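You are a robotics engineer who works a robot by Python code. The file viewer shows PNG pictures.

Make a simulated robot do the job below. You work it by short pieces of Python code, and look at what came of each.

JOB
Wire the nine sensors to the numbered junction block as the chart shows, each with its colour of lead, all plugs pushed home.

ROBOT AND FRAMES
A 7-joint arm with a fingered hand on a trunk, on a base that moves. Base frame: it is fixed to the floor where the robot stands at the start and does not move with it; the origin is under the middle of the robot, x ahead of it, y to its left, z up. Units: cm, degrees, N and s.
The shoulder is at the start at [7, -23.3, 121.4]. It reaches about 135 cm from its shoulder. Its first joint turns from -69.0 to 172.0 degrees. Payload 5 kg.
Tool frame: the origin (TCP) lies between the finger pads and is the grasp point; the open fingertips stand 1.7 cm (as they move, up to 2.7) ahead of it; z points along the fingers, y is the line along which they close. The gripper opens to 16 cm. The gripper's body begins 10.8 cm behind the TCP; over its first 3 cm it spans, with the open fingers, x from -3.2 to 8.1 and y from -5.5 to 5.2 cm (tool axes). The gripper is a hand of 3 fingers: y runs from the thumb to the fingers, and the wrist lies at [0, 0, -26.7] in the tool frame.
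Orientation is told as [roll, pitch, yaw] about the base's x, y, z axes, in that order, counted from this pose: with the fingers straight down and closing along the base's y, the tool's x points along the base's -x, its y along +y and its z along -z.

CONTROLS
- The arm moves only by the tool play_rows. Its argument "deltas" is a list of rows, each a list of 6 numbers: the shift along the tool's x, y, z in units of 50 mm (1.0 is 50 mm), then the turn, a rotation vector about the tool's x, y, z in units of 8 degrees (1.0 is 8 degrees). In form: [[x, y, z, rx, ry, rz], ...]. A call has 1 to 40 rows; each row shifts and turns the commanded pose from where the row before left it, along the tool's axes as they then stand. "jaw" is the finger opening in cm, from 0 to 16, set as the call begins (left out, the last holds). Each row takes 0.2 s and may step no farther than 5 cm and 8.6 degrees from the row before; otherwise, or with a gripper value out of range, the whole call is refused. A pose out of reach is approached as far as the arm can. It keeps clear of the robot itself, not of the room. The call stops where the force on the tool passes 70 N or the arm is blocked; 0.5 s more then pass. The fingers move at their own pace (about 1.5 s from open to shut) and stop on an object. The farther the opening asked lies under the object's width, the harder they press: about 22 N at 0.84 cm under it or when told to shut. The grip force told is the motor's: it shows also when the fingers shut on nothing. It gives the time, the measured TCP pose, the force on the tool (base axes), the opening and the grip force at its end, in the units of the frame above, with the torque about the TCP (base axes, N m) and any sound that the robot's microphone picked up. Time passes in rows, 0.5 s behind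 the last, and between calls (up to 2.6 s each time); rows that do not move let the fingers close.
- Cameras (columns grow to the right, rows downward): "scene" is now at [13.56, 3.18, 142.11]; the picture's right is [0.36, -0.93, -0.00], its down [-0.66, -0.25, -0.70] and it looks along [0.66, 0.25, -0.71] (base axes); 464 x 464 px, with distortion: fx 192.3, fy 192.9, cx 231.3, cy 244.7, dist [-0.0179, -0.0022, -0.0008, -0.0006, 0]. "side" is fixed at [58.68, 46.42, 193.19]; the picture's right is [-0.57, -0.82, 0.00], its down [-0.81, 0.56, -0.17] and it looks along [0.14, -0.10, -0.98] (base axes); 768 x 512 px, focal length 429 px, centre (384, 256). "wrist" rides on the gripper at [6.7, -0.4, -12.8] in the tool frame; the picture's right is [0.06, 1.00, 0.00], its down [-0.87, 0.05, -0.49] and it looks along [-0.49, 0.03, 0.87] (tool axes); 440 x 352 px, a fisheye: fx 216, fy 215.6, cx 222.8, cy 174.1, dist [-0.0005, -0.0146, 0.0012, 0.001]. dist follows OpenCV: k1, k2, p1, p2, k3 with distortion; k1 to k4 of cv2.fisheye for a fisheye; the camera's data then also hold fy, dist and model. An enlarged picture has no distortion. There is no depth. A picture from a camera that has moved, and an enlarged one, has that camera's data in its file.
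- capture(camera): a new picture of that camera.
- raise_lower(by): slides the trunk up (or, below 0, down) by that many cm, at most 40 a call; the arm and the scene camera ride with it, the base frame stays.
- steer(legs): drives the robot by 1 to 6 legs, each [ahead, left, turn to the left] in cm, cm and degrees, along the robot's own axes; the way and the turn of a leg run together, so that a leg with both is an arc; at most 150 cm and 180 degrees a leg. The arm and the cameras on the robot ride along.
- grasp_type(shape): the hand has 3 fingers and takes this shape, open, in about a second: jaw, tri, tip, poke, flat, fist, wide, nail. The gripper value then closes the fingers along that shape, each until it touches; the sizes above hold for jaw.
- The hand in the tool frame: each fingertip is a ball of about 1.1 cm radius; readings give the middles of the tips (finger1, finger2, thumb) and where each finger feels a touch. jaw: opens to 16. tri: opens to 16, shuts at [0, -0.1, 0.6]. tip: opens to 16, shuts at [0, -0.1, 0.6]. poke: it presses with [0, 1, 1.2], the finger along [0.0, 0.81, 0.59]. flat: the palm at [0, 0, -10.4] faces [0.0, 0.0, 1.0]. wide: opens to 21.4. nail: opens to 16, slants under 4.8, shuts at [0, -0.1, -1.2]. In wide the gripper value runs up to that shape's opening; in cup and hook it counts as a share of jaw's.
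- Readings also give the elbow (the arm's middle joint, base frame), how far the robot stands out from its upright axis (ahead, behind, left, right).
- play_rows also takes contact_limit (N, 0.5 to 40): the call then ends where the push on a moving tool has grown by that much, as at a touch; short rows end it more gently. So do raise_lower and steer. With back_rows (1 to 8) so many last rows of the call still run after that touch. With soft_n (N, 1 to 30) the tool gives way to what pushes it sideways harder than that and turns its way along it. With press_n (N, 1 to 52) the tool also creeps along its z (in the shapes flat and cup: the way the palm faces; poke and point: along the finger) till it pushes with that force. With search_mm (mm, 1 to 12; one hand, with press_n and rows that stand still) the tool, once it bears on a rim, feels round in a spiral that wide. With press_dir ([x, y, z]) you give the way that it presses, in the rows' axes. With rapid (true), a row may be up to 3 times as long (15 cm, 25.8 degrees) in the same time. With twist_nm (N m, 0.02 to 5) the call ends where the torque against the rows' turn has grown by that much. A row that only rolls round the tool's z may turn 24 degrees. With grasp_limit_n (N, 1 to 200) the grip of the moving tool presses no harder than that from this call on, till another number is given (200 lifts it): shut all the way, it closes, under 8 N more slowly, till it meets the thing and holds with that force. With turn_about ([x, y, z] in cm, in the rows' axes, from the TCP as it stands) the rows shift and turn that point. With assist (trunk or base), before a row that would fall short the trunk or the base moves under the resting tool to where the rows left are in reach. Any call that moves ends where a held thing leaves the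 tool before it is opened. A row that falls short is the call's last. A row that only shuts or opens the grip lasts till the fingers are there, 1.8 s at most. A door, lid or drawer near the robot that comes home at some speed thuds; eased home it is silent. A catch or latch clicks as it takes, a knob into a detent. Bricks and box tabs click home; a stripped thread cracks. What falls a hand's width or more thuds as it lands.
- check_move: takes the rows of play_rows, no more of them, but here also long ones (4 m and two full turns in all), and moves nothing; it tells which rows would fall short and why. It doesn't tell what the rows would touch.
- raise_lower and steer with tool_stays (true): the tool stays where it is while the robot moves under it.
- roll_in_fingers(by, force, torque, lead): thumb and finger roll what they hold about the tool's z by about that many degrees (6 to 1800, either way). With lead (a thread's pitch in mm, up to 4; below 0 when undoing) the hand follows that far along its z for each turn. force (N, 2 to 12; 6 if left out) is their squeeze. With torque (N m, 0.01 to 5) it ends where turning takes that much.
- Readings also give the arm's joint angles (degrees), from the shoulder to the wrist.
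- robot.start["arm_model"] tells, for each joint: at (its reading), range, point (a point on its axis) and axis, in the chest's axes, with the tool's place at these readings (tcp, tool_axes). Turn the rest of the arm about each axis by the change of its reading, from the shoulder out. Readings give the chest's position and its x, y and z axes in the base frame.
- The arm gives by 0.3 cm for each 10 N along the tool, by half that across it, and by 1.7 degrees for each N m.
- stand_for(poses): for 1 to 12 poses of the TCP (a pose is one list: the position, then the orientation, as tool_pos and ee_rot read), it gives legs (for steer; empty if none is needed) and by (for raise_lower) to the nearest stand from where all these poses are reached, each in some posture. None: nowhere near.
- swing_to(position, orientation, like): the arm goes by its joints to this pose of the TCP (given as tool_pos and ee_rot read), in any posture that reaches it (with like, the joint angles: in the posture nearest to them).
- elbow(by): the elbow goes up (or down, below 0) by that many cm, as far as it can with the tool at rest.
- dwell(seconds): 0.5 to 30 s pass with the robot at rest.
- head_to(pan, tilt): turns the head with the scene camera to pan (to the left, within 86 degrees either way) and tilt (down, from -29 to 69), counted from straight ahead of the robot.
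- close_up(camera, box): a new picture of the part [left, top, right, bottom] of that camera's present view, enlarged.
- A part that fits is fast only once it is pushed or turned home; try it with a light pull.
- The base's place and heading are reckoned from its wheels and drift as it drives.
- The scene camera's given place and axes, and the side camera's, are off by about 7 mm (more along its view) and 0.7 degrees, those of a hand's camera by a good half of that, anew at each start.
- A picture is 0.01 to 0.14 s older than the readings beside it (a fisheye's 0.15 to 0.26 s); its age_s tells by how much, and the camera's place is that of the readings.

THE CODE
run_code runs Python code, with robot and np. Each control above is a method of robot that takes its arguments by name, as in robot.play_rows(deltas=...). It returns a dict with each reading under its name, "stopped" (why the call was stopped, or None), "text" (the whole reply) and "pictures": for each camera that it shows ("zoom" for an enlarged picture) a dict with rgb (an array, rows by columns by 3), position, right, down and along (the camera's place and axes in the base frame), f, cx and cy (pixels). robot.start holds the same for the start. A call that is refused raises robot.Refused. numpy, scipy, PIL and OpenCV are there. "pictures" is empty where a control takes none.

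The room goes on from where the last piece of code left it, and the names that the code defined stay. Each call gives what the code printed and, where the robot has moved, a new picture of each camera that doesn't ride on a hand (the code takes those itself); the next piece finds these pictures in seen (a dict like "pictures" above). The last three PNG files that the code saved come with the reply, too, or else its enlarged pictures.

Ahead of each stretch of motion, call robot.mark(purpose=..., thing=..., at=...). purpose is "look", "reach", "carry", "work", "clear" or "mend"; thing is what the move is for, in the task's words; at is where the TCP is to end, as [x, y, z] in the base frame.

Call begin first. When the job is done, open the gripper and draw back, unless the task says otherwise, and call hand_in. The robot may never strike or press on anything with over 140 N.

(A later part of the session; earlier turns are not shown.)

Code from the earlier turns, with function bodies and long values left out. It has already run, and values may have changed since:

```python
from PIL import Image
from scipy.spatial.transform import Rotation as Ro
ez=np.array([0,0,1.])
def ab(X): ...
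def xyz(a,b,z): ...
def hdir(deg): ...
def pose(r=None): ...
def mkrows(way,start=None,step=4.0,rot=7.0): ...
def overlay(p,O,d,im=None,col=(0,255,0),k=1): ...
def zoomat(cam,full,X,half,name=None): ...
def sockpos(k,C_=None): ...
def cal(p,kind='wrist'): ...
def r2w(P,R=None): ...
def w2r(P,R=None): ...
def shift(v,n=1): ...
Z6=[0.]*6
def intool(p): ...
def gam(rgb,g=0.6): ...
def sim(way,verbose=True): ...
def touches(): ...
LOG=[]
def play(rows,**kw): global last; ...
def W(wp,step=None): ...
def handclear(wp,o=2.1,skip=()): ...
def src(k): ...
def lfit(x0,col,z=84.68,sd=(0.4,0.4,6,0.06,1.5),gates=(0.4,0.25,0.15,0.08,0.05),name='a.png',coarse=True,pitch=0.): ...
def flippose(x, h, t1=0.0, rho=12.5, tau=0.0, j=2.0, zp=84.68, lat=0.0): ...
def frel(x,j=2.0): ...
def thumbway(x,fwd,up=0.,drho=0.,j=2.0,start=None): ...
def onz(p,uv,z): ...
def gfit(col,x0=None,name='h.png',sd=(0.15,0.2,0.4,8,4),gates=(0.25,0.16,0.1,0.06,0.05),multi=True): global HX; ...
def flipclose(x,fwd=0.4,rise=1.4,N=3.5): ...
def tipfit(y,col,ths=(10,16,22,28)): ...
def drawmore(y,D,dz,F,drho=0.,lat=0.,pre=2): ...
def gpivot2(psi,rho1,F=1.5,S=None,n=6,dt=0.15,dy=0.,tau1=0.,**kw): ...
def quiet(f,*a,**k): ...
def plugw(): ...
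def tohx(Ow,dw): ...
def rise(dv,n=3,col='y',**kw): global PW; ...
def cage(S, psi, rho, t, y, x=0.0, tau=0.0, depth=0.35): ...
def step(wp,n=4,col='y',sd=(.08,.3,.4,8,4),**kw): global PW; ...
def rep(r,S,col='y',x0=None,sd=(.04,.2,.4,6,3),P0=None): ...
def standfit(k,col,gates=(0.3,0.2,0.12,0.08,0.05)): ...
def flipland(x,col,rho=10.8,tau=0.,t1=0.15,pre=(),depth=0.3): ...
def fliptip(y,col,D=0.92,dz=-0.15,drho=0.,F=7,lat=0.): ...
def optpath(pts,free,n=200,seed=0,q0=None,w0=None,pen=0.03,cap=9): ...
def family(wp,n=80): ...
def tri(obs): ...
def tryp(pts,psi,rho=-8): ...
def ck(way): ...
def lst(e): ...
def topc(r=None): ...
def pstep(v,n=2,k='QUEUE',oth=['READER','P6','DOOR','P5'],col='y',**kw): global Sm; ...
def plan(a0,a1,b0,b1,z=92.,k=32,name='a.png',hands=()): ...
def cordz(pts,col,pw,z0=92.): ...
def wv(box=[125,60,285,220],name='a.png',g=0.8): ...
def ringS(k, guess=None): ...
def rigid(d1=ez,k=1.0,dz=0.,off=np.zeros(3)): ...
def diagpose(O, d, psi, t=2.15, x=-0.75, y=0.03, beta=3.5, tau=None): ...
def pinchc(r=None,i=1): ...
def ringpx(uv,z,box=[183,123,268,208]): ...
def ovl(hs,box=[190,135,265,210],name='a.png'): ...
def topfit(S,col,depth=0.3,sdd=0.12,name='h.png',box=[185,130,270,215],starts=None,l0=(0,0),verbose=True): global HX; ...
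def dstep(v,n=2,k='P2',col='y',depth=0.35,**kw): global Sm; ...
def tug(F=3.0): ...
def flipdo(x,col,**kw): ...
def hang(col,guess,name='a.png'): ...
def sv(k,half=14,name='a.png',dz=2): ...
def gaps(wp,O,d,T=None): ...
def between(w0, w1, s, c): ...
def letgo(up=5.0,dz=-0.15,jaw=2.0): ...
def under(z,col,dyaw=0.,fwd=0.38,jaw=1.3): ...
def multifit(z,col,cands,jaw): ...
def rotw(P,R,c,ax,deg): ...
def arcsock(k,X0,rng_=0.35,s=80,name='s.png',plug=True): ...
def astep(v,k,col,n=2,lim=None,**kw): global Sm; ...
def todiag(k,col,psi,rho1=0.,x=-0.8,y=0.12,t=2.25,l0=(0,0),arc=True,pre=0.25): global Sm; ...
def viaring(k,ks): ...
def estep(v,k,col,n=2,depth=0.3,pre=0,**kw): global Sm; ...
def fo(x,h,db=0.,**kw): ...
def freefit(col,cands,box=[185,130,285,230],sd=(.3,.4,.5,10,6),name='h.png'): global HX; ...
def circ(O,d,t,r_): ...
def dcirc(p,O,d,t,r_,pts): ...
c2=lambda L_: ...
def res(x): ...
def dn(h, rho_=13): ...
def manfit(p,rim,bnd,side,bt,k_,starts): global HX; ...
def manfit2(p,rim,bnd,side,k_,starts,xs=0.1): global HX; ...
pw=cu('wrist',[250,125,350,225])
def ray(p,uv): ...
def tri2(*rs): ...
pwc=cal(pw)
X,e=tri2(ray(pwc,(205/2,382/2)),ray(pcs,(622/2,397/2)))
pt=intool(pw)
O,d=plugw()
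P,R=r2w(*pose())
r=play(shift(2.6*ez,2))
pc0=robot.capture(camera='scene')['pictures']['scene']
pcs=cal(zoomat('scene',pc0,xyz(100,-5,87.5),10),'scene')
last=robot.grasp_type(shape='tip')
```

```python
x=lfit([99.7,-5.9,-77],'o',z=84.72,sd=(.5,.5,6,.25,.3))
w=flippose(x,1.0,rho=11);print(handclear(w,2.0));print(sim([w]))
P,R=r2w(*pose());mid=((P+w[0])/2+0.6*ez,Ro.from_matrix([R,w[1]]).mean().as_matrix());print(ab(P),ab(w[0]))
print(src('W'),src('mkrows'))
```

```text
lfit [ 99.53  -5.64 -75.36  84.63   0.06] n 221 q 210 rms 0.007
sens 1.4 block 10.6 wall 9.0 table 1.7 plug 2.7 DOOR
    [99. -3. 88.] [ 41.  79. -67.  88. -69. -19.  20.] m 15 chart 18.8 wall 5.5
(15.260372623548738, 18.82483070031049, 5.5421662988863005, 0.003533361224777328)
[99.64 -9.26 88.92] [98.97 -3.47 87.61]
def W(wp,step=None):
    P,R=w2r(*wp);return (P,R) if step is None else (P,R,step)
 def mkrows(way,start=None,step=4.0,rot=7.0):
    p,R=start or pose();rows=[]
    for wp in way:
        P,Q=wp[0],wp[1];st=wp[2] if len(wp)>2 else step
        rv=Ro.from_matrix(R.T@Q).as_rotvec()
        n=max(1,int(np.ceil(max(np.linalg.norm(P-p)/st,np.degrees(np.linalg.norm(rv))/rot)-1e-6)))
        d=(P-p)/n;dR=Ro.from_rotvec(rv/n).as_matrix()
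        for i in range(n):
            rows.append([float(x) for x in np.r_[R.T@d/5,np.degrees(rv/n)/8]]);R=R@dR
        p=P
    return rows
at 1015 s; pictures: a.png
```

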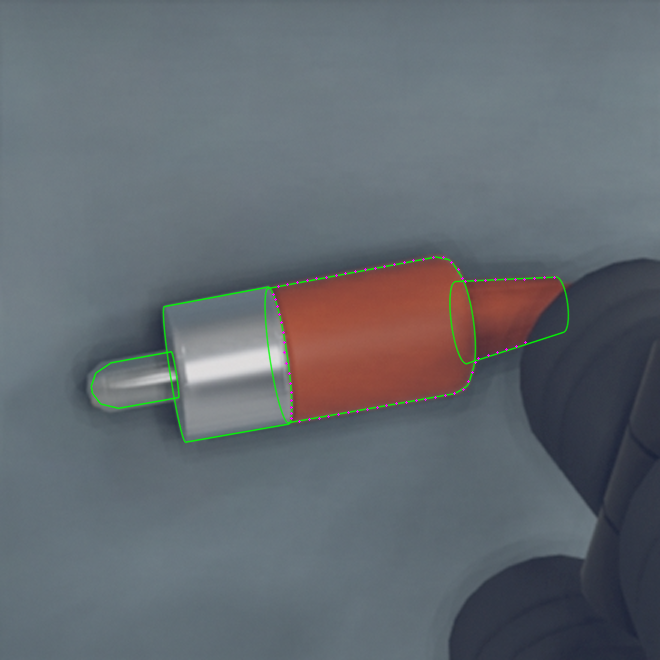

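```python
robot.mark(purpose='reach',thing="READER lead's free orange plug",at=[float(v) for v in w2r(*flippose(x,0,rho=11))[0]])
r=play(mkrows([W(w,0.85)],rot=3),jaw=2.0);print(r['stopped'],r['fingertips'],r['opening'],r['ft_force'])
x=lfit(x,'o',z=84.68,sd=(.5,.5,6,.05,.3),coarse=False);frel(x)
p=robot.capture(camera='wrist')['pictures']['wrist'];Image.fromarray(gam(p['rgb'],0.7)).resize((880,704),Image.LANCZOS).save('b.png')
```

```text
None [[1.5, 2.28, 0.69], [-1.48, 2.21, 0.51], [-0.04, -3.43, 0.48]] 3.39 [0.7, 0.7, 0.5]
lfit [ 99.61  -5.71 -74.85  84.67   0.14] n 186 q 172 rms 0.007
   t/lat/up  thumb [-0.09 -0.07  2.84] f1 [4.07 1.39 2.  ] f2 [ 4.07 -1.61  1.98]  yaw err -0.6
at 1018 s; pictures: scene, side, a.png, b.png
```

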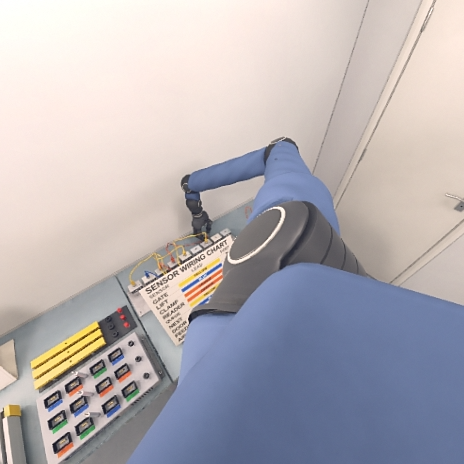

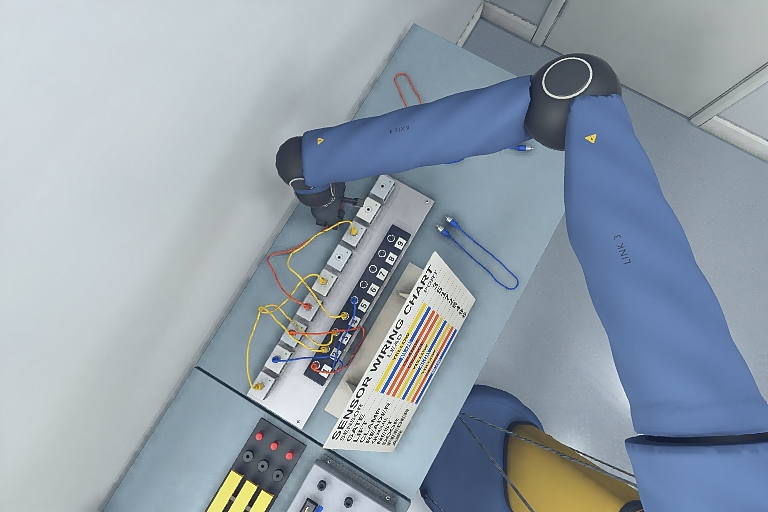

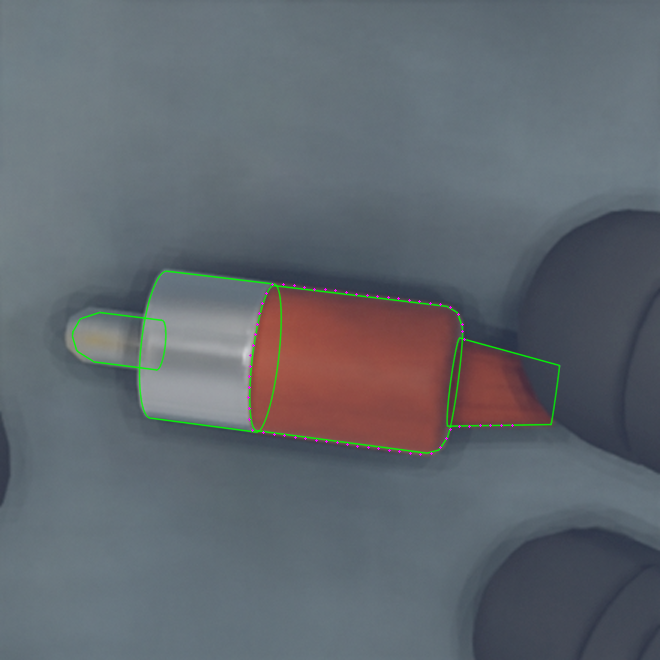

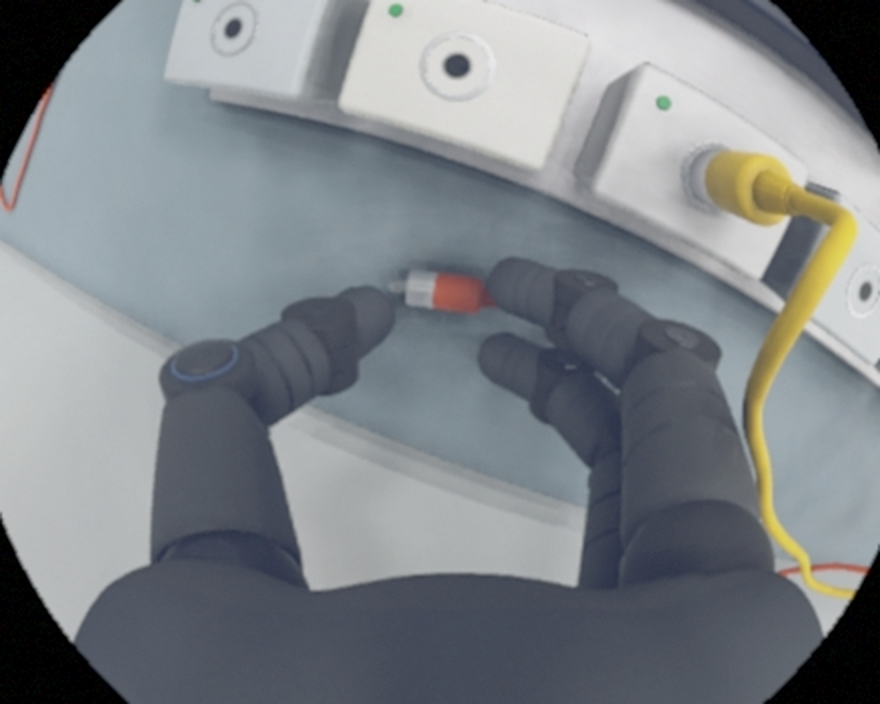

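```python
r=robot.capture(camera='wrist');print({k:r.get(k) for k in('time','opening','fingertips')})
p=r['pictures']['wrist'];Image.fromarray(gam(p['rgb'],0.7)).resize((880,704),Image.LANCZOS).save('b.png')
```

```text
{'time': None, 'opening': None, 'fingertips': None}
at 1018 s; pictures: b.png
```

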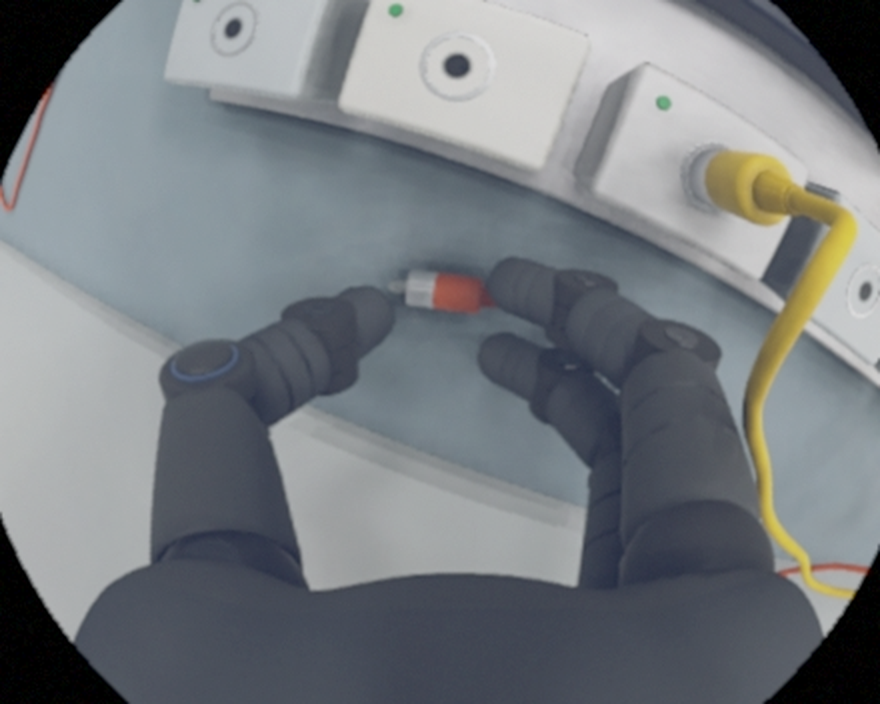

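```python
r=play(mkrows([W(flippose(x,0.55,rho=11,zp=x[3],t1=0.1),0.25)],rot=3),jaw=2.0,grasp_limit_n=20);print(r['stopped'],r['fingertips'],r['opening'],r['ft_force'],r['grip_force'])
x=lfit(x,'o',z=84.68,sd=(.5,.5,6,.05,.3),coarse=False);frel(x)
```

```text
None [[1.51, 2.02, 0.56], [-1.57, 2.03, 0.57], [0.03, -2.26, 0.53]] 2.04 [0.6, -0.1, 0.8] 0.1
lfit [ 99.65  -5.67 -74.85  84.65   0.16] n 181 q 169 rms 0.007
   t/lat/up  thumb [ 0.06 -0.14  2.37] f1 [4.2  1.36 1.51] f2 [ 4.23 -1.64  1.5 ]  yaw err -0.1
at 1019 s; pictures: scene, side, a.png
```

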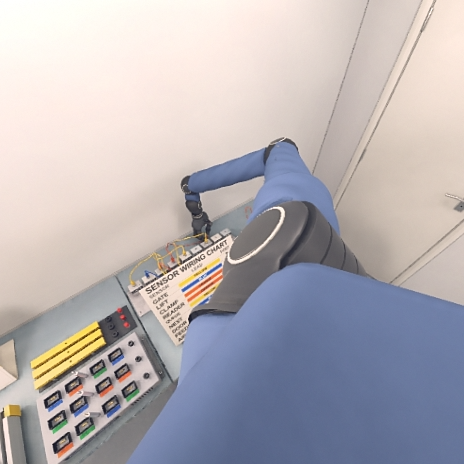

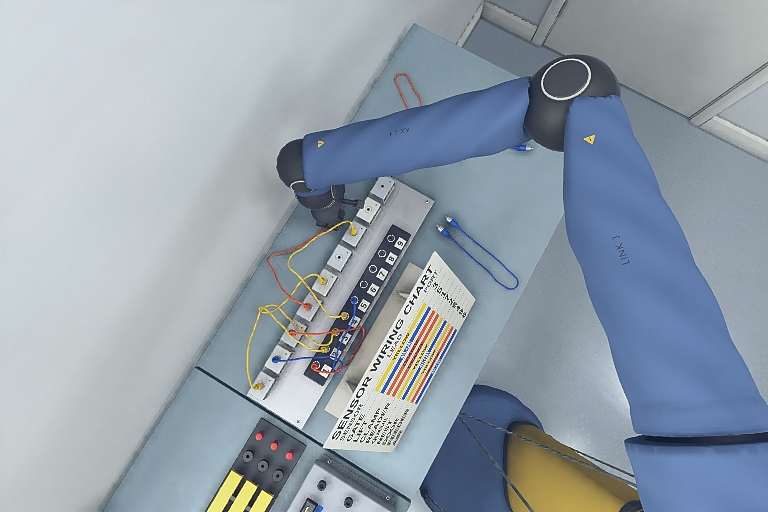

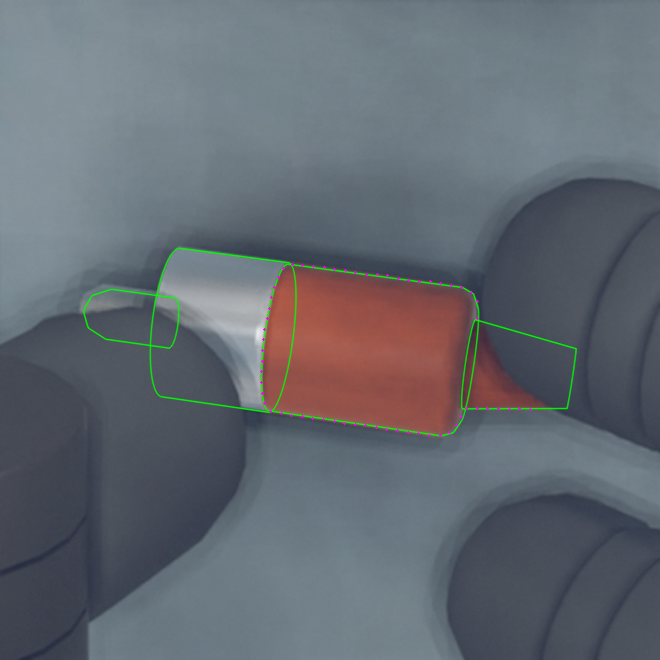

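```python
y,o,z,good=flipdo(x,'o');print(last['mean force'] if 'mean force' in last else None,last['ft_force'])
```

```text
landed None F [-0.44 -0.33  5.59]
   touch [None, None, array([99.57, -5.48, 85.44])] tips [array([97.03, -1.89, 85.63]), array([100.  ,  -1.09,  85.58]), array([99.52, -5.48, 86.6 ])]
lfit [ 99.62  -5.65 -75.5   84.72   0.68] n 179 q 156 rms 0.010
   t/lat/up  thumb [0.16 0.02 1.74] f1 [4.3  1.56 0.94] f2 [ 4.35 -1.44  0.88]  yaw err 0.5
ok True
draw None F fwd -0.2 lat 0.1 up 0.8
   touch [None, None, array([99.57, -6.13, 85.54])] tips [array([97.25, -2.83, 85.27]), array([100.23,  -2.08,  85.3 ]), array([99.8 , -6.77, 86.21])]
lfit [ 99.59  -5.71 -74.38  84.66 -15.43] n 166 q 151 rms 0.009
   t/lat/up  thumb [-0.36  0.    1.65] f1 [ 3.42  1.47 -0.27] f2 [ 3.41 -1.53 -0.32]  yaw err -0.4
good False
None [-0.2, 0.1, 0.8]
at 1022 s; pictures: scene, side, a.png
```

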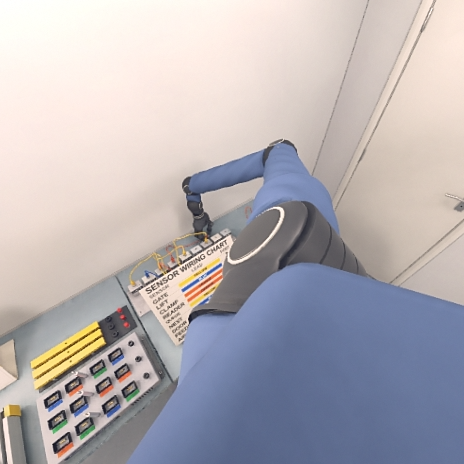

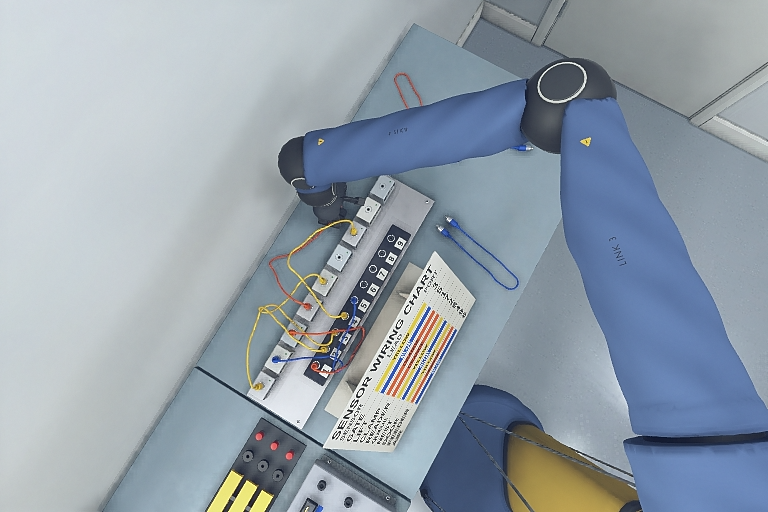

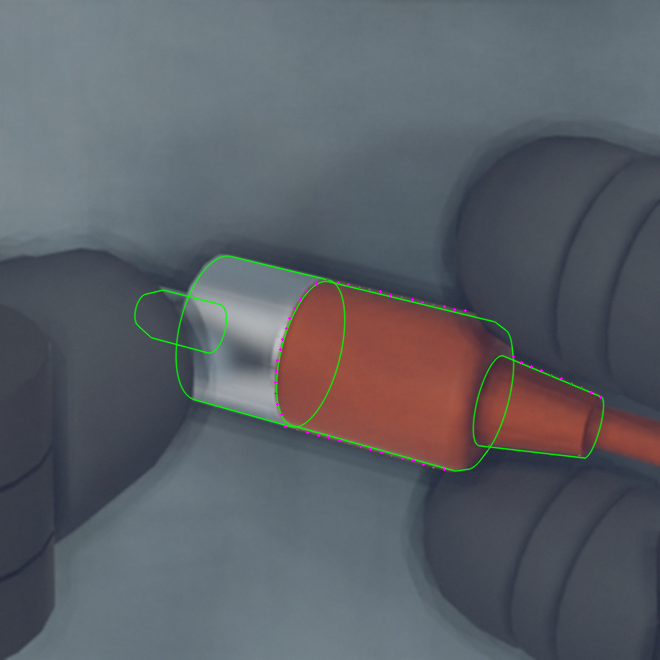

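```python
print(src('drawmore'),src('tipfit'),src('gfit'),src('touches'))
print(last['fingertips'],LOG[-2]['fingertips'],last['opening'])
for i,l in enumerate(LOG):
    if l.get('time',0)>880 and l.get('time',0)<990 and abs(l['tool_pos'][2]-87)<2.0: print(i,l.get('time'),np.round(ab(np.array(l['tool_pos'])),2),l['ee_rot'],l['opening'],l['grip_force'],l['fingertips'],l.get('touch'),l['ft_force'])
```

```text
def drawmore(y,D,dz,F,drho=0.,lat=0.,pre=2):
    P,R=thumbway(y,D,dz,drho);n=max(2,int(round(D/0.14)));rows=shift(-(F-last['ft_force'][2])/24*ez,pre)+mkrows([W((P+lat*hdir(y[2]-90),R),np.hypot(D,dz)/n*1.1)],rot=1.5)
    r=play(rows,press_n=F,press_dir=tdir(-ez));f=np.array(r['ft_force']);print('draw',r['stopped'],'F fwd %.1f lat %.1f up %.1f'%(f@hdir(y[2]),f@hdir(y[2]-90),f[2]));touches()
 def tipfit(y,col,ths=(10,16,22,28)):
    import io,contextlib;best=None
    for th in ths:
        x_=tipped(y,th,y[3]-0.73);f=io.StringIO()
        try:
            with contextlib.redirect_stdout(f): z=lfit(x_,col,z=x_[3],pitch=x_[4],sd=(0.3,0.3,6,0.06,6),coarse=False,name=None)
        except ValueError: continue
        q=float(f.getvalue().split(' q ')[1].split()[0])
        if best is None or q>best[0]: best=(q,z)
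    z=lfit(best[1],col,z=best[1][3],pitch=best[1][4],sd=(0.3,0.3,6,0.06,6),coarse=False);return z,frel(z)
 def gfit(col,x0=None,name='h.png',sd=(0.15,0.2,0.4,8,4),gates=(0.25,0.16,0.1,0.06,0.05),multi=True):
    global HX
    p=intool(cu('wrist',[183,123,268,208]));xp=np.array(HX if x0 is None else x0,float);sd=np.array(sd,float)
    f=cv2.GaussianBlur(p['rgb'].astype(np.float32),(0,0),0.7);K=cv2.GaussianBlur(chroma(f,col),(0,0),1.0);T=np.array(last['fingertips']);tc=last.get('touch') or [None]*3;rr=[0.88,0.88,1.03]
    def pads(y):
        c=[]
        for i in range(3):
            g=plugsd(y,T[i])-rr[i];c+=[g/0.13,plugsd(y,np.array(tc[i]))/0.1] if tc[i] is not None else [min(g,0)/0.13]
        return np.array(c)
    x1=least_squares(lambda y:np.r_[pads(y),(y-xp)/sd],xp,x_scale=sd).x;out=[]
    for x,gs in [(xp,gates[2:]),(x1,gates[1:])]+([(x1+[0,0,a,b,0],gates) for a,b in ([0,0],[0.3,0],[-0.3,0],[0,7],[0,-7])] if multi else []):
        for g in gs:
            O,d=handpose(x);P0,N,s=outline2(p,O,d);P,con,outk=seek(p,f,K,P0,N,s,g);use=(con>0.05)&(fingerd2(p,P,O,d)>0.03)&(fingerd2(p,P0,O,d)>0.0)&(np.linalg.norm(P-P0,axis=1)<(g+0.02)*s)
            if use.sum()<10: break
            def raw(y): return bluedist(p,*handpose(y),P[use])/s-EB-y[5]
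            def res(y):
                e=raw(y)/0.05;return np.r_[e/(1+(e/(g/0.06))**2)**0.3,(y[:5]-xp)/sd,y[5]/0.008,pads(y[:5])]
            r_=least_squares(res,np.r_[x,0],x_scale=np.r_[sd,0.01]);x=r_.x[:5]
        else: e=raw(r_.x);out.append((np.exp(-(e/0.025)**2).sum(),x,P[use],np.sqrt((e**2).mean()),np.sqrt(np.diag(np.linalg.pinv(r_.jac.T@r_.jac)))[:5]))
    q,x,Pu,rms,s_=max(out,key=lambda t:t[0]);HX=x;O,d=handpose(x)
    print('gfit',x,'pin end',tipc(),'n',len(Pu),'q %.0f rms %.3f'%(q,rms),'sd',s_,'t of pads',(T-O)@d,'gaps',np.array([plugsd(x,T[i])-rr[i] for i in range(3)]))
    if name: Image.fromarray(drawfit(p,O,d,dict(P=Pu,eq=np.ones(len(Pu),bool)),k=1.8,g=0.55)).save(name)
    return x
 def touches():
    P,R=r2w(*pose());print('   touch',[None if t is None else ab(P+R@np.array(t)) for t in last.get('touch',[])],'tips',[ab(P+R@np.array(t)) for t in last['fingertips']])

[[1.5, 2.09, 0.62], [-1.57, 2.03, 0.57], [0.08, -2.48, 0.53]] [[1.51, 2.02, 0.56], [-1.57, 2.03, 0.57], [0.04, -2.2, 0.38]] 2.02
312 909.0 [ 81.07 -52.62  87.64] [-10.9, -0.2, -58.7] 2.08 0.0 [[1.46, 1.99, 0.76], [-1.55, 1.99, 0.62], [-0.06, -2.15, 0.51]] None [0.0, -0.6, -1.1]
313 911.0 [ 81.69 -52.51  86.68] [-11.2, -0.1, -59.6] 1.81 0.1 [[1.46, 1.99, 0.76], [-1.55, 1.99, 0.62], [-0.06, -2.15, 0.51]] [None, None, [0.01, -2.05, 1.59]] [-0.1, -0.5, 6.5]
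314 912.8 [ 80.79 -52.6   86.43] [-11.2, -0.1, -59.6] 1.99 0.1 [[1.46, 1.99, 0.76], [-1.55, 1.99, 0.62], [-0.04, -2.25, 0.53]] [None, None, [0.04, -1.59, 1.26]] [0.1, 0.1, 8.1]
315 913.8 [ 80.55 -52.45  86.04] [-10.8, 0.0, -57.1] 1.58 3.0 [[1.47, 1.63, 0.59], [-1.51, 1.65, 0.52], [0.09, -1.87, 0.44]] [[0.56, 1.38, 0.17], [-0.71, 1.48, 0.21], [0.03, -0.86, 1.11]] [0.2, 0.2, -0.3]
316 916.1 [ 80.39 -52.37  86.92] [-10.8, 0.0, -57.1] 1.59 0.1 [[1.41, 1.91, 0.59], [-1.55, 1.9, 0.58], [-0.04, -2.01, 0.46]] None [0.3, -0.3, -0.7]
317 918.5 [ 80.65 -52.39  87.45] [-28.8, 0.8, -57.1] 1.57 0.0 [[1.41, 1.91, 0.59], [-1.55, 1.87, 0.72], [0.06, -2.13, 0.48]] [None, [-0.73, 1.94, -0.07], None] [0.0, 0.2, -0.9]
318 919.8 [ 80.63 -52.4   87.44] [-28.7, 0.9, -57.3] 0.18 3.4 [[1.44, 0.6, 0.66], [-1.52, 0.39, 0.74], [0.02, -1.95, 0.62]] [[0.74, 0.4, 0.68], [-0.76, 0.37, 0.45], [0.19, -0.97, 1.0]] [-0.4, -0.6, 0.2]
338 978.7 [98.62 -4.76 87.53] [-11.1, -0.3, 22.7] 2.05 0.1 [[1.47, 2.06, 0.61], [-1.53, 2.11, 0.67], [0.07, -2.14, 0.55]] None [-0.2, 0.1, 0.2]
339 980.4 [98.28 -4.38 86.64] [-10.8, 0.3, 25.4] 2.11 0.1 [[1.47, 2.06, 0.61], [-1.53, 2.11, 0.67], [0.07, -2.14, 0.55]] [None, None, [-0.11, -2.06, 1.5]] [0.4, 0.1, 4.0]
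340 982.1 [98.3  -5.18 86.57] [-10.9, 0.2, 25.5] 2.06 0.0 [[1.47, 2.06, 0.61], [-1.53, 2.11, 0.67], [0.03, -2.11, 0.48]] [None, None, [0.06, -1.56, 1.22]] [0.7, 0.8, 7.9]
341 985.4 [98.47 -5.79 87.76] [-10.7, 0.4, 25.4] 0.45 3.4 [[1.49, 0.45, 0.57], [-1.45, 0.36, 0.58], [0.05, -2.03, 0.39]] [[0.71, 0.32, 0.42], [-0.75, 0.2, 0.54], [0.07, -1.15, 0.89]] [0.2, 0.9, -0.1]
at 1022 s; pictures: none, as the robot has not moved
```

```python
last=robot.dwell(seconds=0.5);print(last['ft_force'],last.get('mean force'),last['fingertips'],last.get('touch'));touches()
z=lfit(z,'o',z=z[3],pitch=z[4],sd=(0.3,0.3,6,0.06,6),coarse=False);o=frel(z)
print(LOG[-1]['text'][:600])
```

```text
[0.3, -0.8, 0.9] [-0.36, 0.18, 0.4] [[1.5, 2.09, 0.62], [-1.51, 2.1, 0.72], [-0.02, -2.32, 0.5]] [[0.69, 1.68, 0.71], [-1.08, 1.74, 1.12], [0.12, -1.33, 1.07]]
   touch [array([98.  , -2.76, 85.21]), array([99.71, -2.31, 84.78]), array([99.34, -5.53, 85.42])] tips [array([97.11, -2.56, 85.23]), array([100.02,  -1.79,  85.1 ]), array([99.71, -6.32, 86.17])]
lfit [ 99.37  -5.34 -75.47  84.67 -14.35] n 152 q 144 rms 0.006
   t/lat/up  thumb [-0.52 -0.06  1.62] f1 [ 3.27  1.49 -0.21] f2 [ 3.31 -1.51 -0.28]  yaw err 0.7
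time: 1021.7
tool_pos: [92.07, 36.86, 86.26]
ee_rot: [-11.0, 0.6, 40.0]
ft_force: [-0.2, 0.1, 0.8]
torque: [-0.04, -0.03, 0.0]
opening: 2.02
grip_force: 0.1
shape: tip
fingertips: [[1.5, 2.09, 0.62], [-1.57, 2.03, 0.57], [0.08, -2.48, 0.53]]
touch: [-, -, [0.13, -1.69, 1.06]]
joint angles: [40.3, 78.1, -66.5, 86.2, -67.7, -18.1, 17.6]
elbow: [67.31, 10.11, 141.11]
joints allow a turn about the tool's z of: [160.0, -190.0]
trunk travel left (down, up): [-90.8, 3.2]
robot x, y, heading: [-4.74, 42.78, 52.3]
stands out: [61.4, 28.0, 28.0, 87.5]
chest position: [-3.68, 42.81, 151.79]
chest axes: [
at 1023 s; pictures: scene, side, a.png
```

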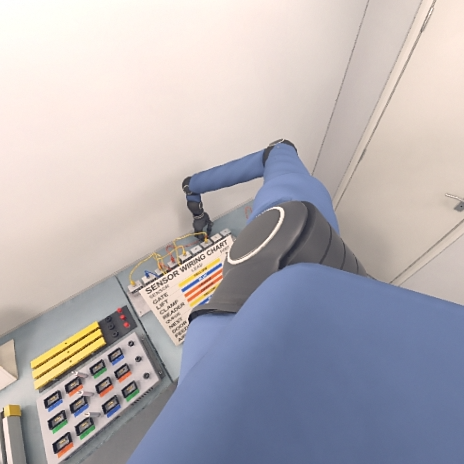

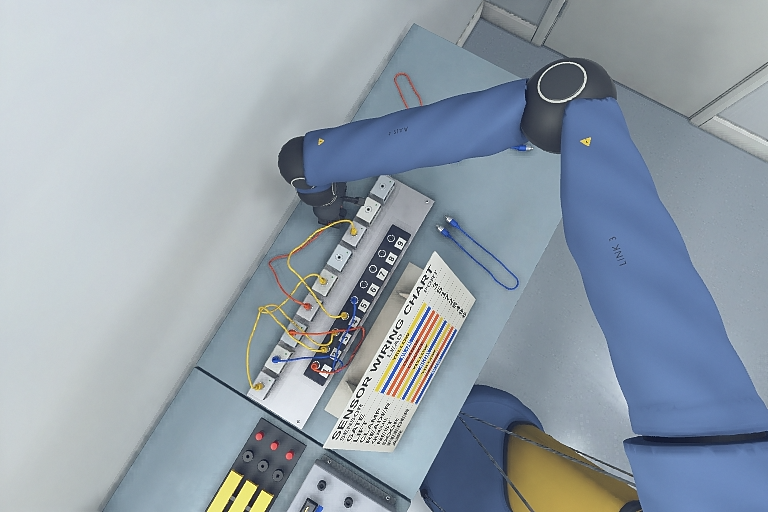

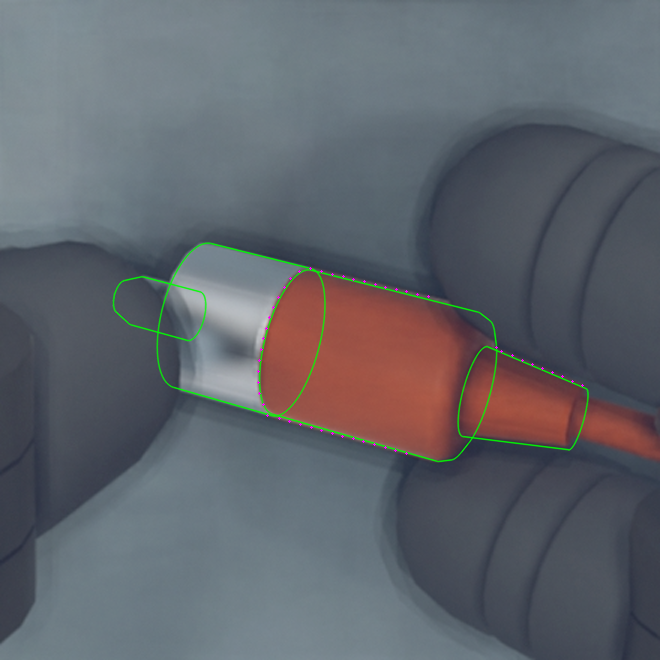

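```python
robot.mark(purpose='mend',thing="orange plug, thumb slid off its rim",at=[float(v) for v in w2r(*flippose(x,0,rho=11))[0]])
xf=np.array([z[0],z[1],z[2],84.68,0.]);xf[:2]-=0.18*np.array([np.cos(np.radians(z[2])),np.sin(np.radians(z[2]))])
P,R=r2w(*pose())
r=play([Z6]+mkrows([W((P+0.55*ez-0.15*hdir(z[2]),R),0.3),W(flippose(xf,0.55,rho=11,t1=0.1),0.4)],rot=3),jaw=2.8);print(r['stopped'],r['fingertips'],r['opening'],r['ft_force'],r.get('touch'))
x=lfit(xf,'o',z=84.68,sd=(.5,.5,6,.05,.6),coarse=False);frel(x)
p=robot.capture(camera='wrist')['pictures']['wrist'];Image.fromarray(gam(p['rgb'],0.7)).resize((880,704),Image.LANCZOS).save('b.png')
plan(92,110,-14,26,84.7,22,'c.png')
```

```text
None [[1.47, 2.53, 0.71], [-1.5, 2.52, 0.73], [0.08, -2.51, 0.39]] 2.86 [-0.2, -1.0, -0.5] None
lfit [ 99.34  -5.21 -74.04  84.68   0.23] n 208 q 190 rms 0.008
   t/lat/up  thumb [-0.05 -0.04  2.43] f1 [4.13 1.36 1.59] f2 [ 4.08 -1.64  1.57]  yaw err -1.4
at 1025 s; pictures: scene, side, a.png, b.png, c.png
```

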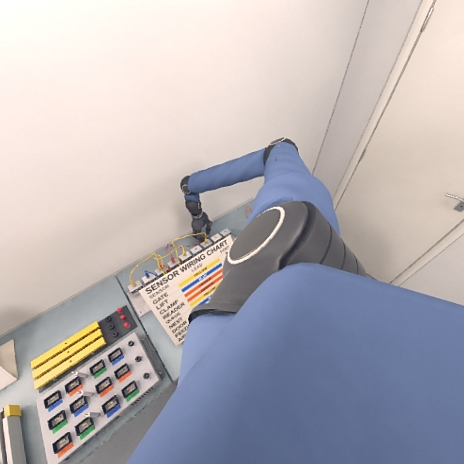

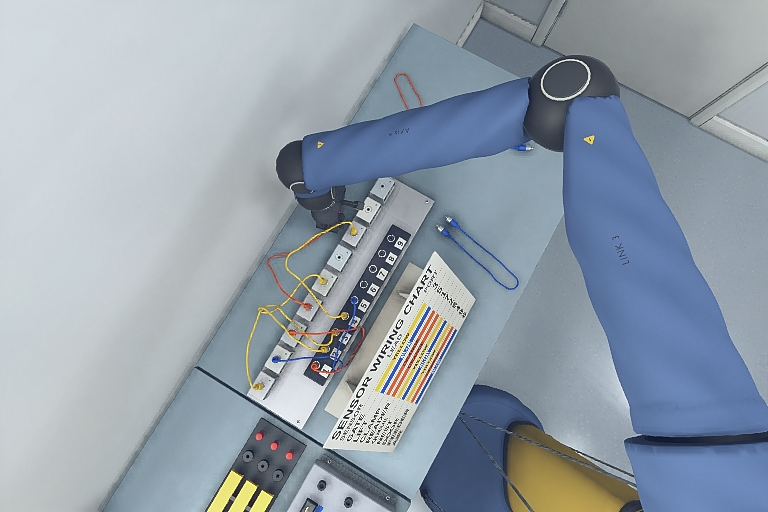

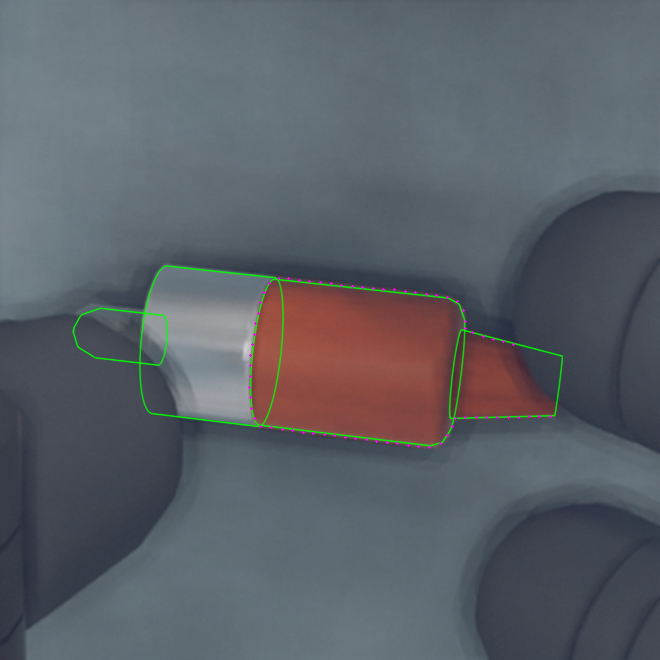

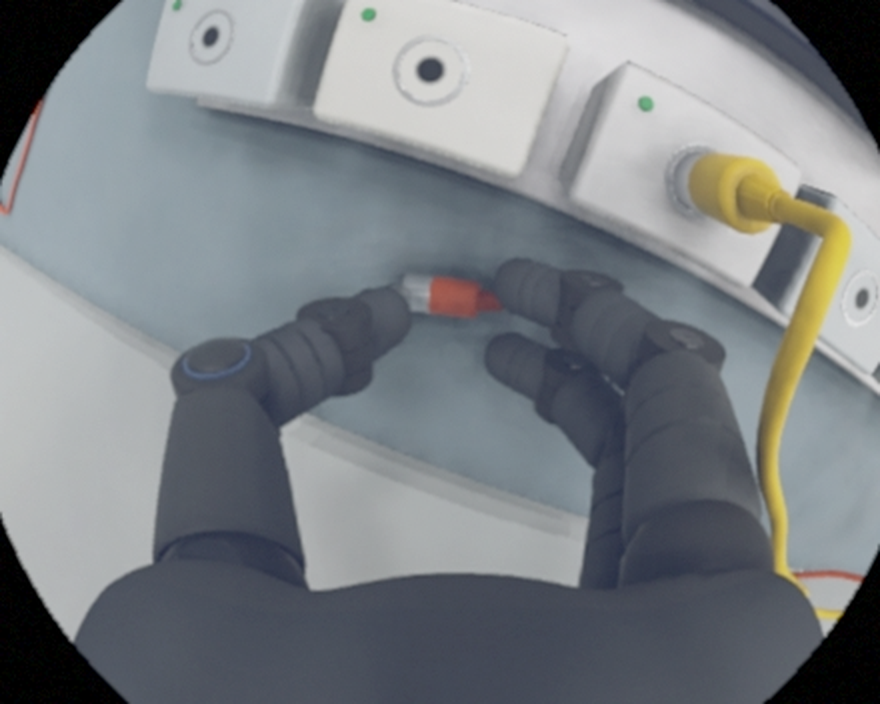

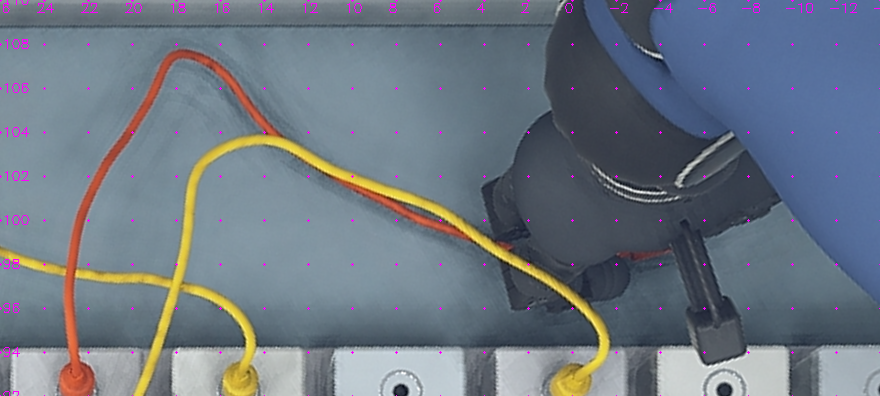

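```python
robot.mark(purpose='reach',thing="READER lead's free orange plug",at=[float(v) for v in w2r(*flippose(x,0,rho=11))[0]])
kw=dict(rho=10.8,zp=84.68,t1=0.22)
r=play(mkrows([W(flippose(x,0.25,**kw),0.15),W(flippose(x,-0.33,**kw),0.18)],rot=3)+[Z6,Z6],jaw=2.0);F=r['mean force'][2];print('landed',r['stopped'],ab(np.array(r['mean force'])),r['fingertips']);touches()
y=lfit(x,'o',z=84.68,sd=(0.3,0.3,5,0.05,1.0),coarse=False);o=frel(y)
t=last.get('touch') or [None]*3
if abs(o[2,1])<0.25 and 0<o[2,0]<0.45 and F>1.5 and not(t[0] or t[1]):
    drawmore(y,0.5,-0.03,7,lat=-o[2,1]*0.5,pre=1);print(last['fingertips']);z,o=tipfit(y,'o',(5,12,20,27))
```

```text
landed None [ 0.73 -0.33  8.71] [[1.54, 2.15, 0.62], [-1.59, 1.98, 0.56], [-0.04, -2.19, 0.42]]
   touch [None, None, array([99.29, -4.76, 85.46])] tips [array([96.73, -1.2 , 85.45]), array([99.78, -0.49, 85.56]), array([99.39, -4.83, 86.49])]
lfit [ 99.34  -5.14 -73.96  84.68   0.77] n 182 q 159 rms 0.010
   t/lat/up  thumb [ 0.24 -0.1   1.7 ] f1 [4.4  1.38 0.89] f2 [ 4.42 -1.62  0.88]  yaw err -0.3
draw None F fwd -1.7 lat 0.9 up 6.5
   touch [None, None, array([99.56, -5.09, 85.5 ])] tips [array([96.9 , -1.61, 85.5 ]), array([99.95, -0.9 , 85.6 ]), array([99.57, -5.18, 86.49])]
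[[1.54, 2.15, 0.62], [-1.59, 1.98, 0.56], [-0.06, -2.13, 0.44]]
lfit [ 99.43  -5.38 -74.36  84.7  -10.9 ] n 184 q 155 rms 0.011
   t/lat/up  thumb [ 0.4  -0.13  1.67] f1 [4.31 1.38 0.05] f2 [ 4.34 -1.62  0.02]  yaw err 0.1
at 1029 s; pictures: scene, side, a.png
```

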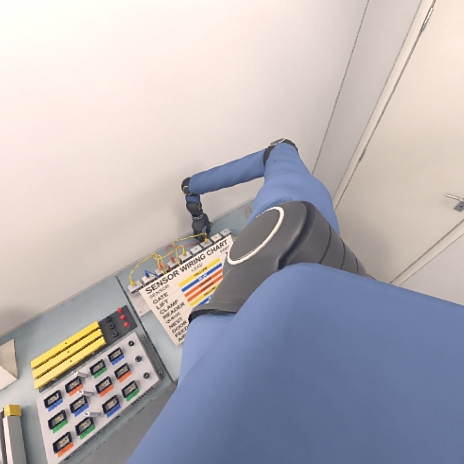

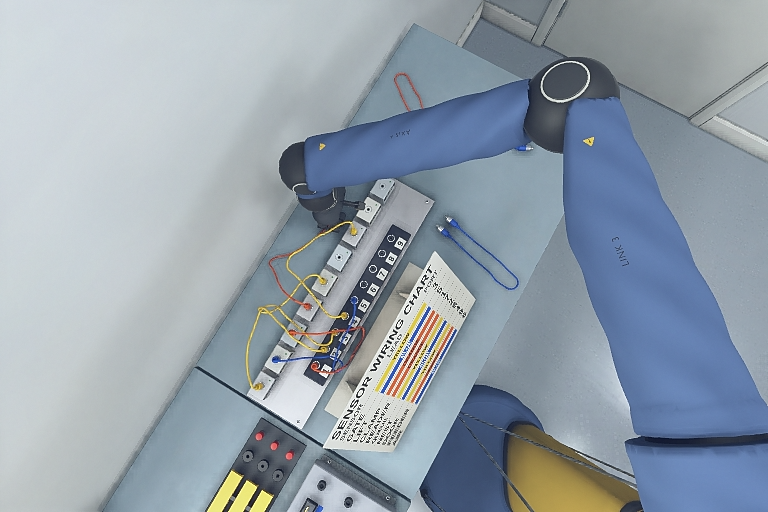

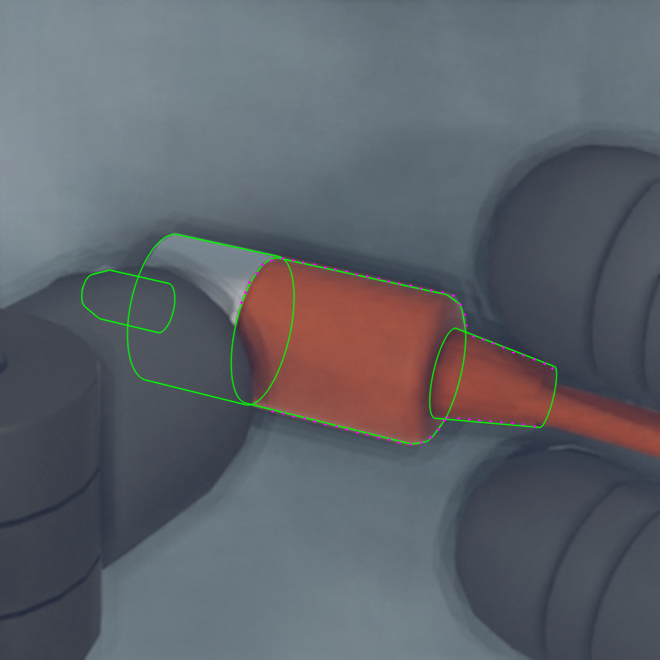

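```python
drawmore(z,0.5,-0.1,7,lat=0.08,pre=1);print(last['fingertips']);z,o=tipfit(y,'o',(15,20,27,33))
good=o[:2,2].mean()<-0.55 and abs(o[:2,1].mean())<0.4 and o[2,0]>0.4 and abs(o[2,1])<0.35 and last['ft_force'][2]>4;print(good)
if good:
    flipclose(z);gfit('o',x0=[0,0.2,2.1,27,0],sd=(.15,.25,.5,10,5))
```

```text
draw None F fwd -0.5 lat 0.2 up 1.4
   touch [None, None, array([99.37, -5.41, 85.37])] tips [array([96.96, -2.19, 85.17]), array([100.01,  -1.49,  85.26]), array([99.63, -6.06, 86.07])]
[[1.54, 2.15, 0.62], [-1.59, 1.98, 0.56], [0.01, -2.39, 0.57]]
lfit [ 99.36  -5.09 -71.83  84.62 -21.63] n 178 q 149 rms 0.013
   t/lat/up  thumb [-0.2   0.02  1.64] f1 [ 3.4   1.34 -0.69] f2 [ 3.29 -1.66 -0.67]  yaw err -2.5
False
at 1030 s; pictures: scene, side, a.png
```

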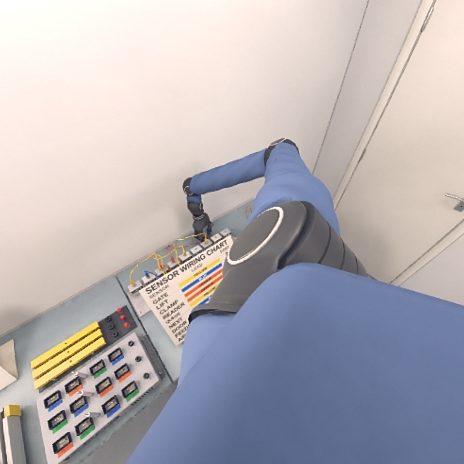

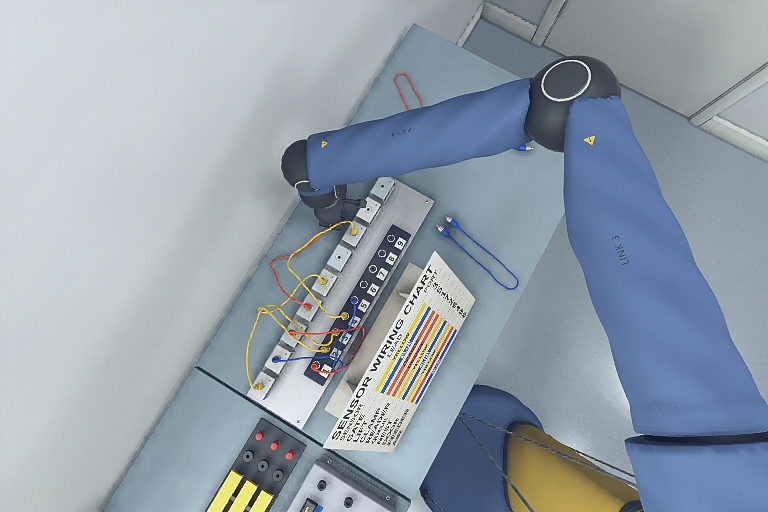

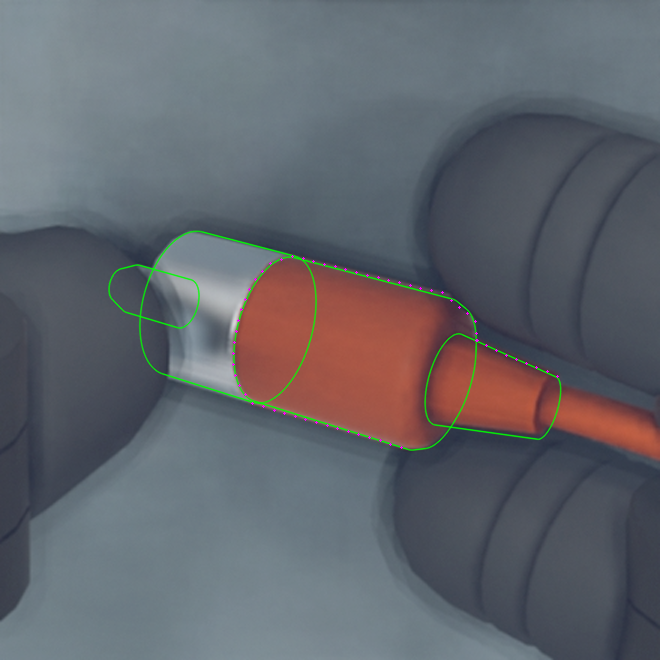

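```python
z2,o=under(z,'o',dyaw=2.5,fwd=0.30,jaw=1.4);touches()
```

```text
[-0.6, -1.0, 1.7] [[1.43, 2.03, 0.56], [-1.51, 1.75, 0.62], [-0.05, -1.86, 0.52]] [[0.72, 1.48, 0.49], [-0.62, 1.52, 0.35], [-0.04, -1.45, 1.27]] 2.5
lfit [ 99.2   -5.14 -68.79  84.6  -23.57] n 136 q 126 rms 0.007
   t/lat/up  thumb [-0.1   0.08  1.6 ] f1 [ 2.93  1.39 -0.52] f2 [ 2.81 -1.6  -0.48]  yaw err -2.9
   touch [array([97.67, -2.93, 85.44]), array([98.92, -2.45, 85.57]), array([99.34, -5.56, 85.22])] tips [array([96.83, -2.66, 85.27]), array([99.71, -2.  , 85.27]), array([99.43, -5.81, 86.03])]
at 1031 s; pictures: scene, side, a.png
```

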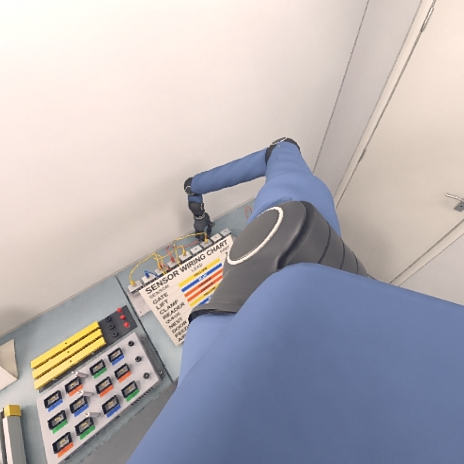

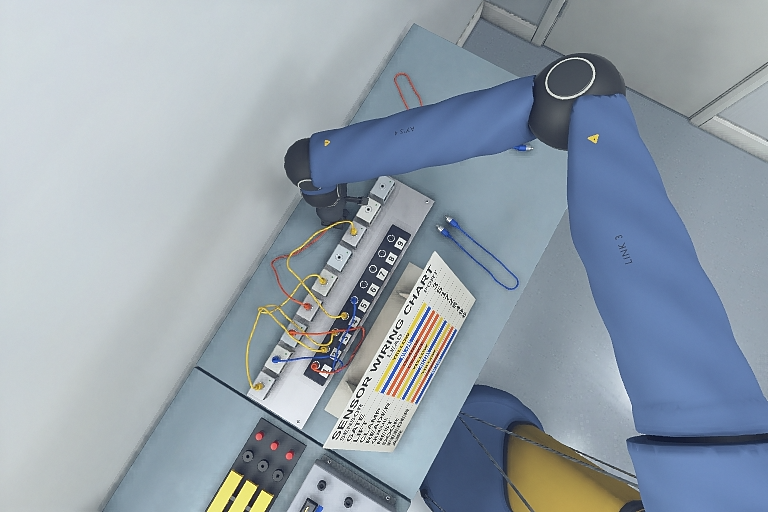

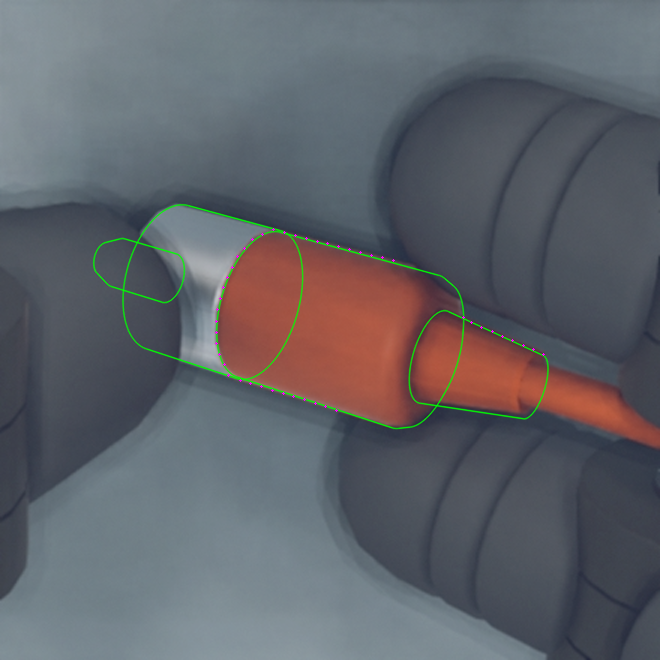

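```python
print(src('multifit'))
r=play(mkrows([W(thumbway(z2,0.25,0.7),0.3)]));print(r['ft_force'],r['fingertips'],r.get('touch'),r['grip_force'])
import io,contextlib
best=None
for zz,pp,dd in ((84.62,-30,0.1),(84.7,-37,0.1),(84.75,-42,0.),(85.3,-24,0.25),(85.0,-30,0.2)):
    f_=io.StringIO();x_=z2.copy();x_[:2]+=dd*np.array([np.cos(np.radians(z2[2])),np.sin(np.radians(z2[2]))])
    try:
        with contextlib.redirect_stdout(f_): zt=lfit(x_,'o',z=zz,pitch=pp,sd=(0.3,0.3,6,0.2,6),coarse=False,name=None)
    except ValueError: continue
    q=float(f_.getvalue().split(' q ')[1].split()[0]);print(zt,q)
    if best is None or q>best[0]: best=(q,zt)
z3=lfit(best[1],'o',z=best[1][3],pitch=best[1][4],sd=(0.3,0.3,6,0.2,6),coarse=False);o=frel(z3,1.4)
```

```text
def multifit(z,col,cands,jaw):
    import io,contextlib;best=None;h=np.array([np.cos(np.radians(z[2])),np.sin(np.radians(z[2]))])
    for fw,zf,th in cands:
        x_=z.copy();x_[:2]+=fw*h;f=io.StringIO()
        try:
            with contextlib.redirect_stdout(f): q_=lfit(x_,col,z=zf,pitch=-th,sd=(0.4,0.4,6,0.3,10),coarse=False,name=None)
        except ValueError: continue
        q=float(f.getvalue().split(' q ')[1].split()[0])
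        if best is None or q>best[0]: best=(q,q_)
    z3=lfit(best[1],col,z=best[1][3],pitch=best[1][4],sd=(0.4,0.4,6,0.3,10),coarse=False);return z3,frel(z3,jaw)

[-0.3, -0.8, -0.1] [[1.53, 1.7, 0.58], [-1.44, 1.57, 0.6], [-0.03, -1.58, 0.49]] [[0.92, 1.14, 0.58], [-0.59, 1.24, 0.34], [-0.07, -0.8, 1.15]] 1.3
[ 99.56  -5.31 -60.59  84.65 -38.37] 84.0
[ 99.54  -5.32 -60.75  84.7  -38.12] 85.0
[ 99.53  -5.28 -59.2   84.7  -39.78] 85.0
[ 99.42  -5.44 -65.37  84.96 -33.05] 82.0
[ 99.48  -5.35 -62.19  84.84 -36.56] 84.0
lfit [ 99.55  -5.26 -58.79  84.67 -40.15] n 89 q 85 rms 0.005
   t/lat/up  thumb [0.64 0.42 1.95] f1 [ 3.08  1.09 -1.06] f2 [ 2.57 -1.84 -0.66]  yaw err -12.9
at 1032 s; pictures: scene, side, a.png
```

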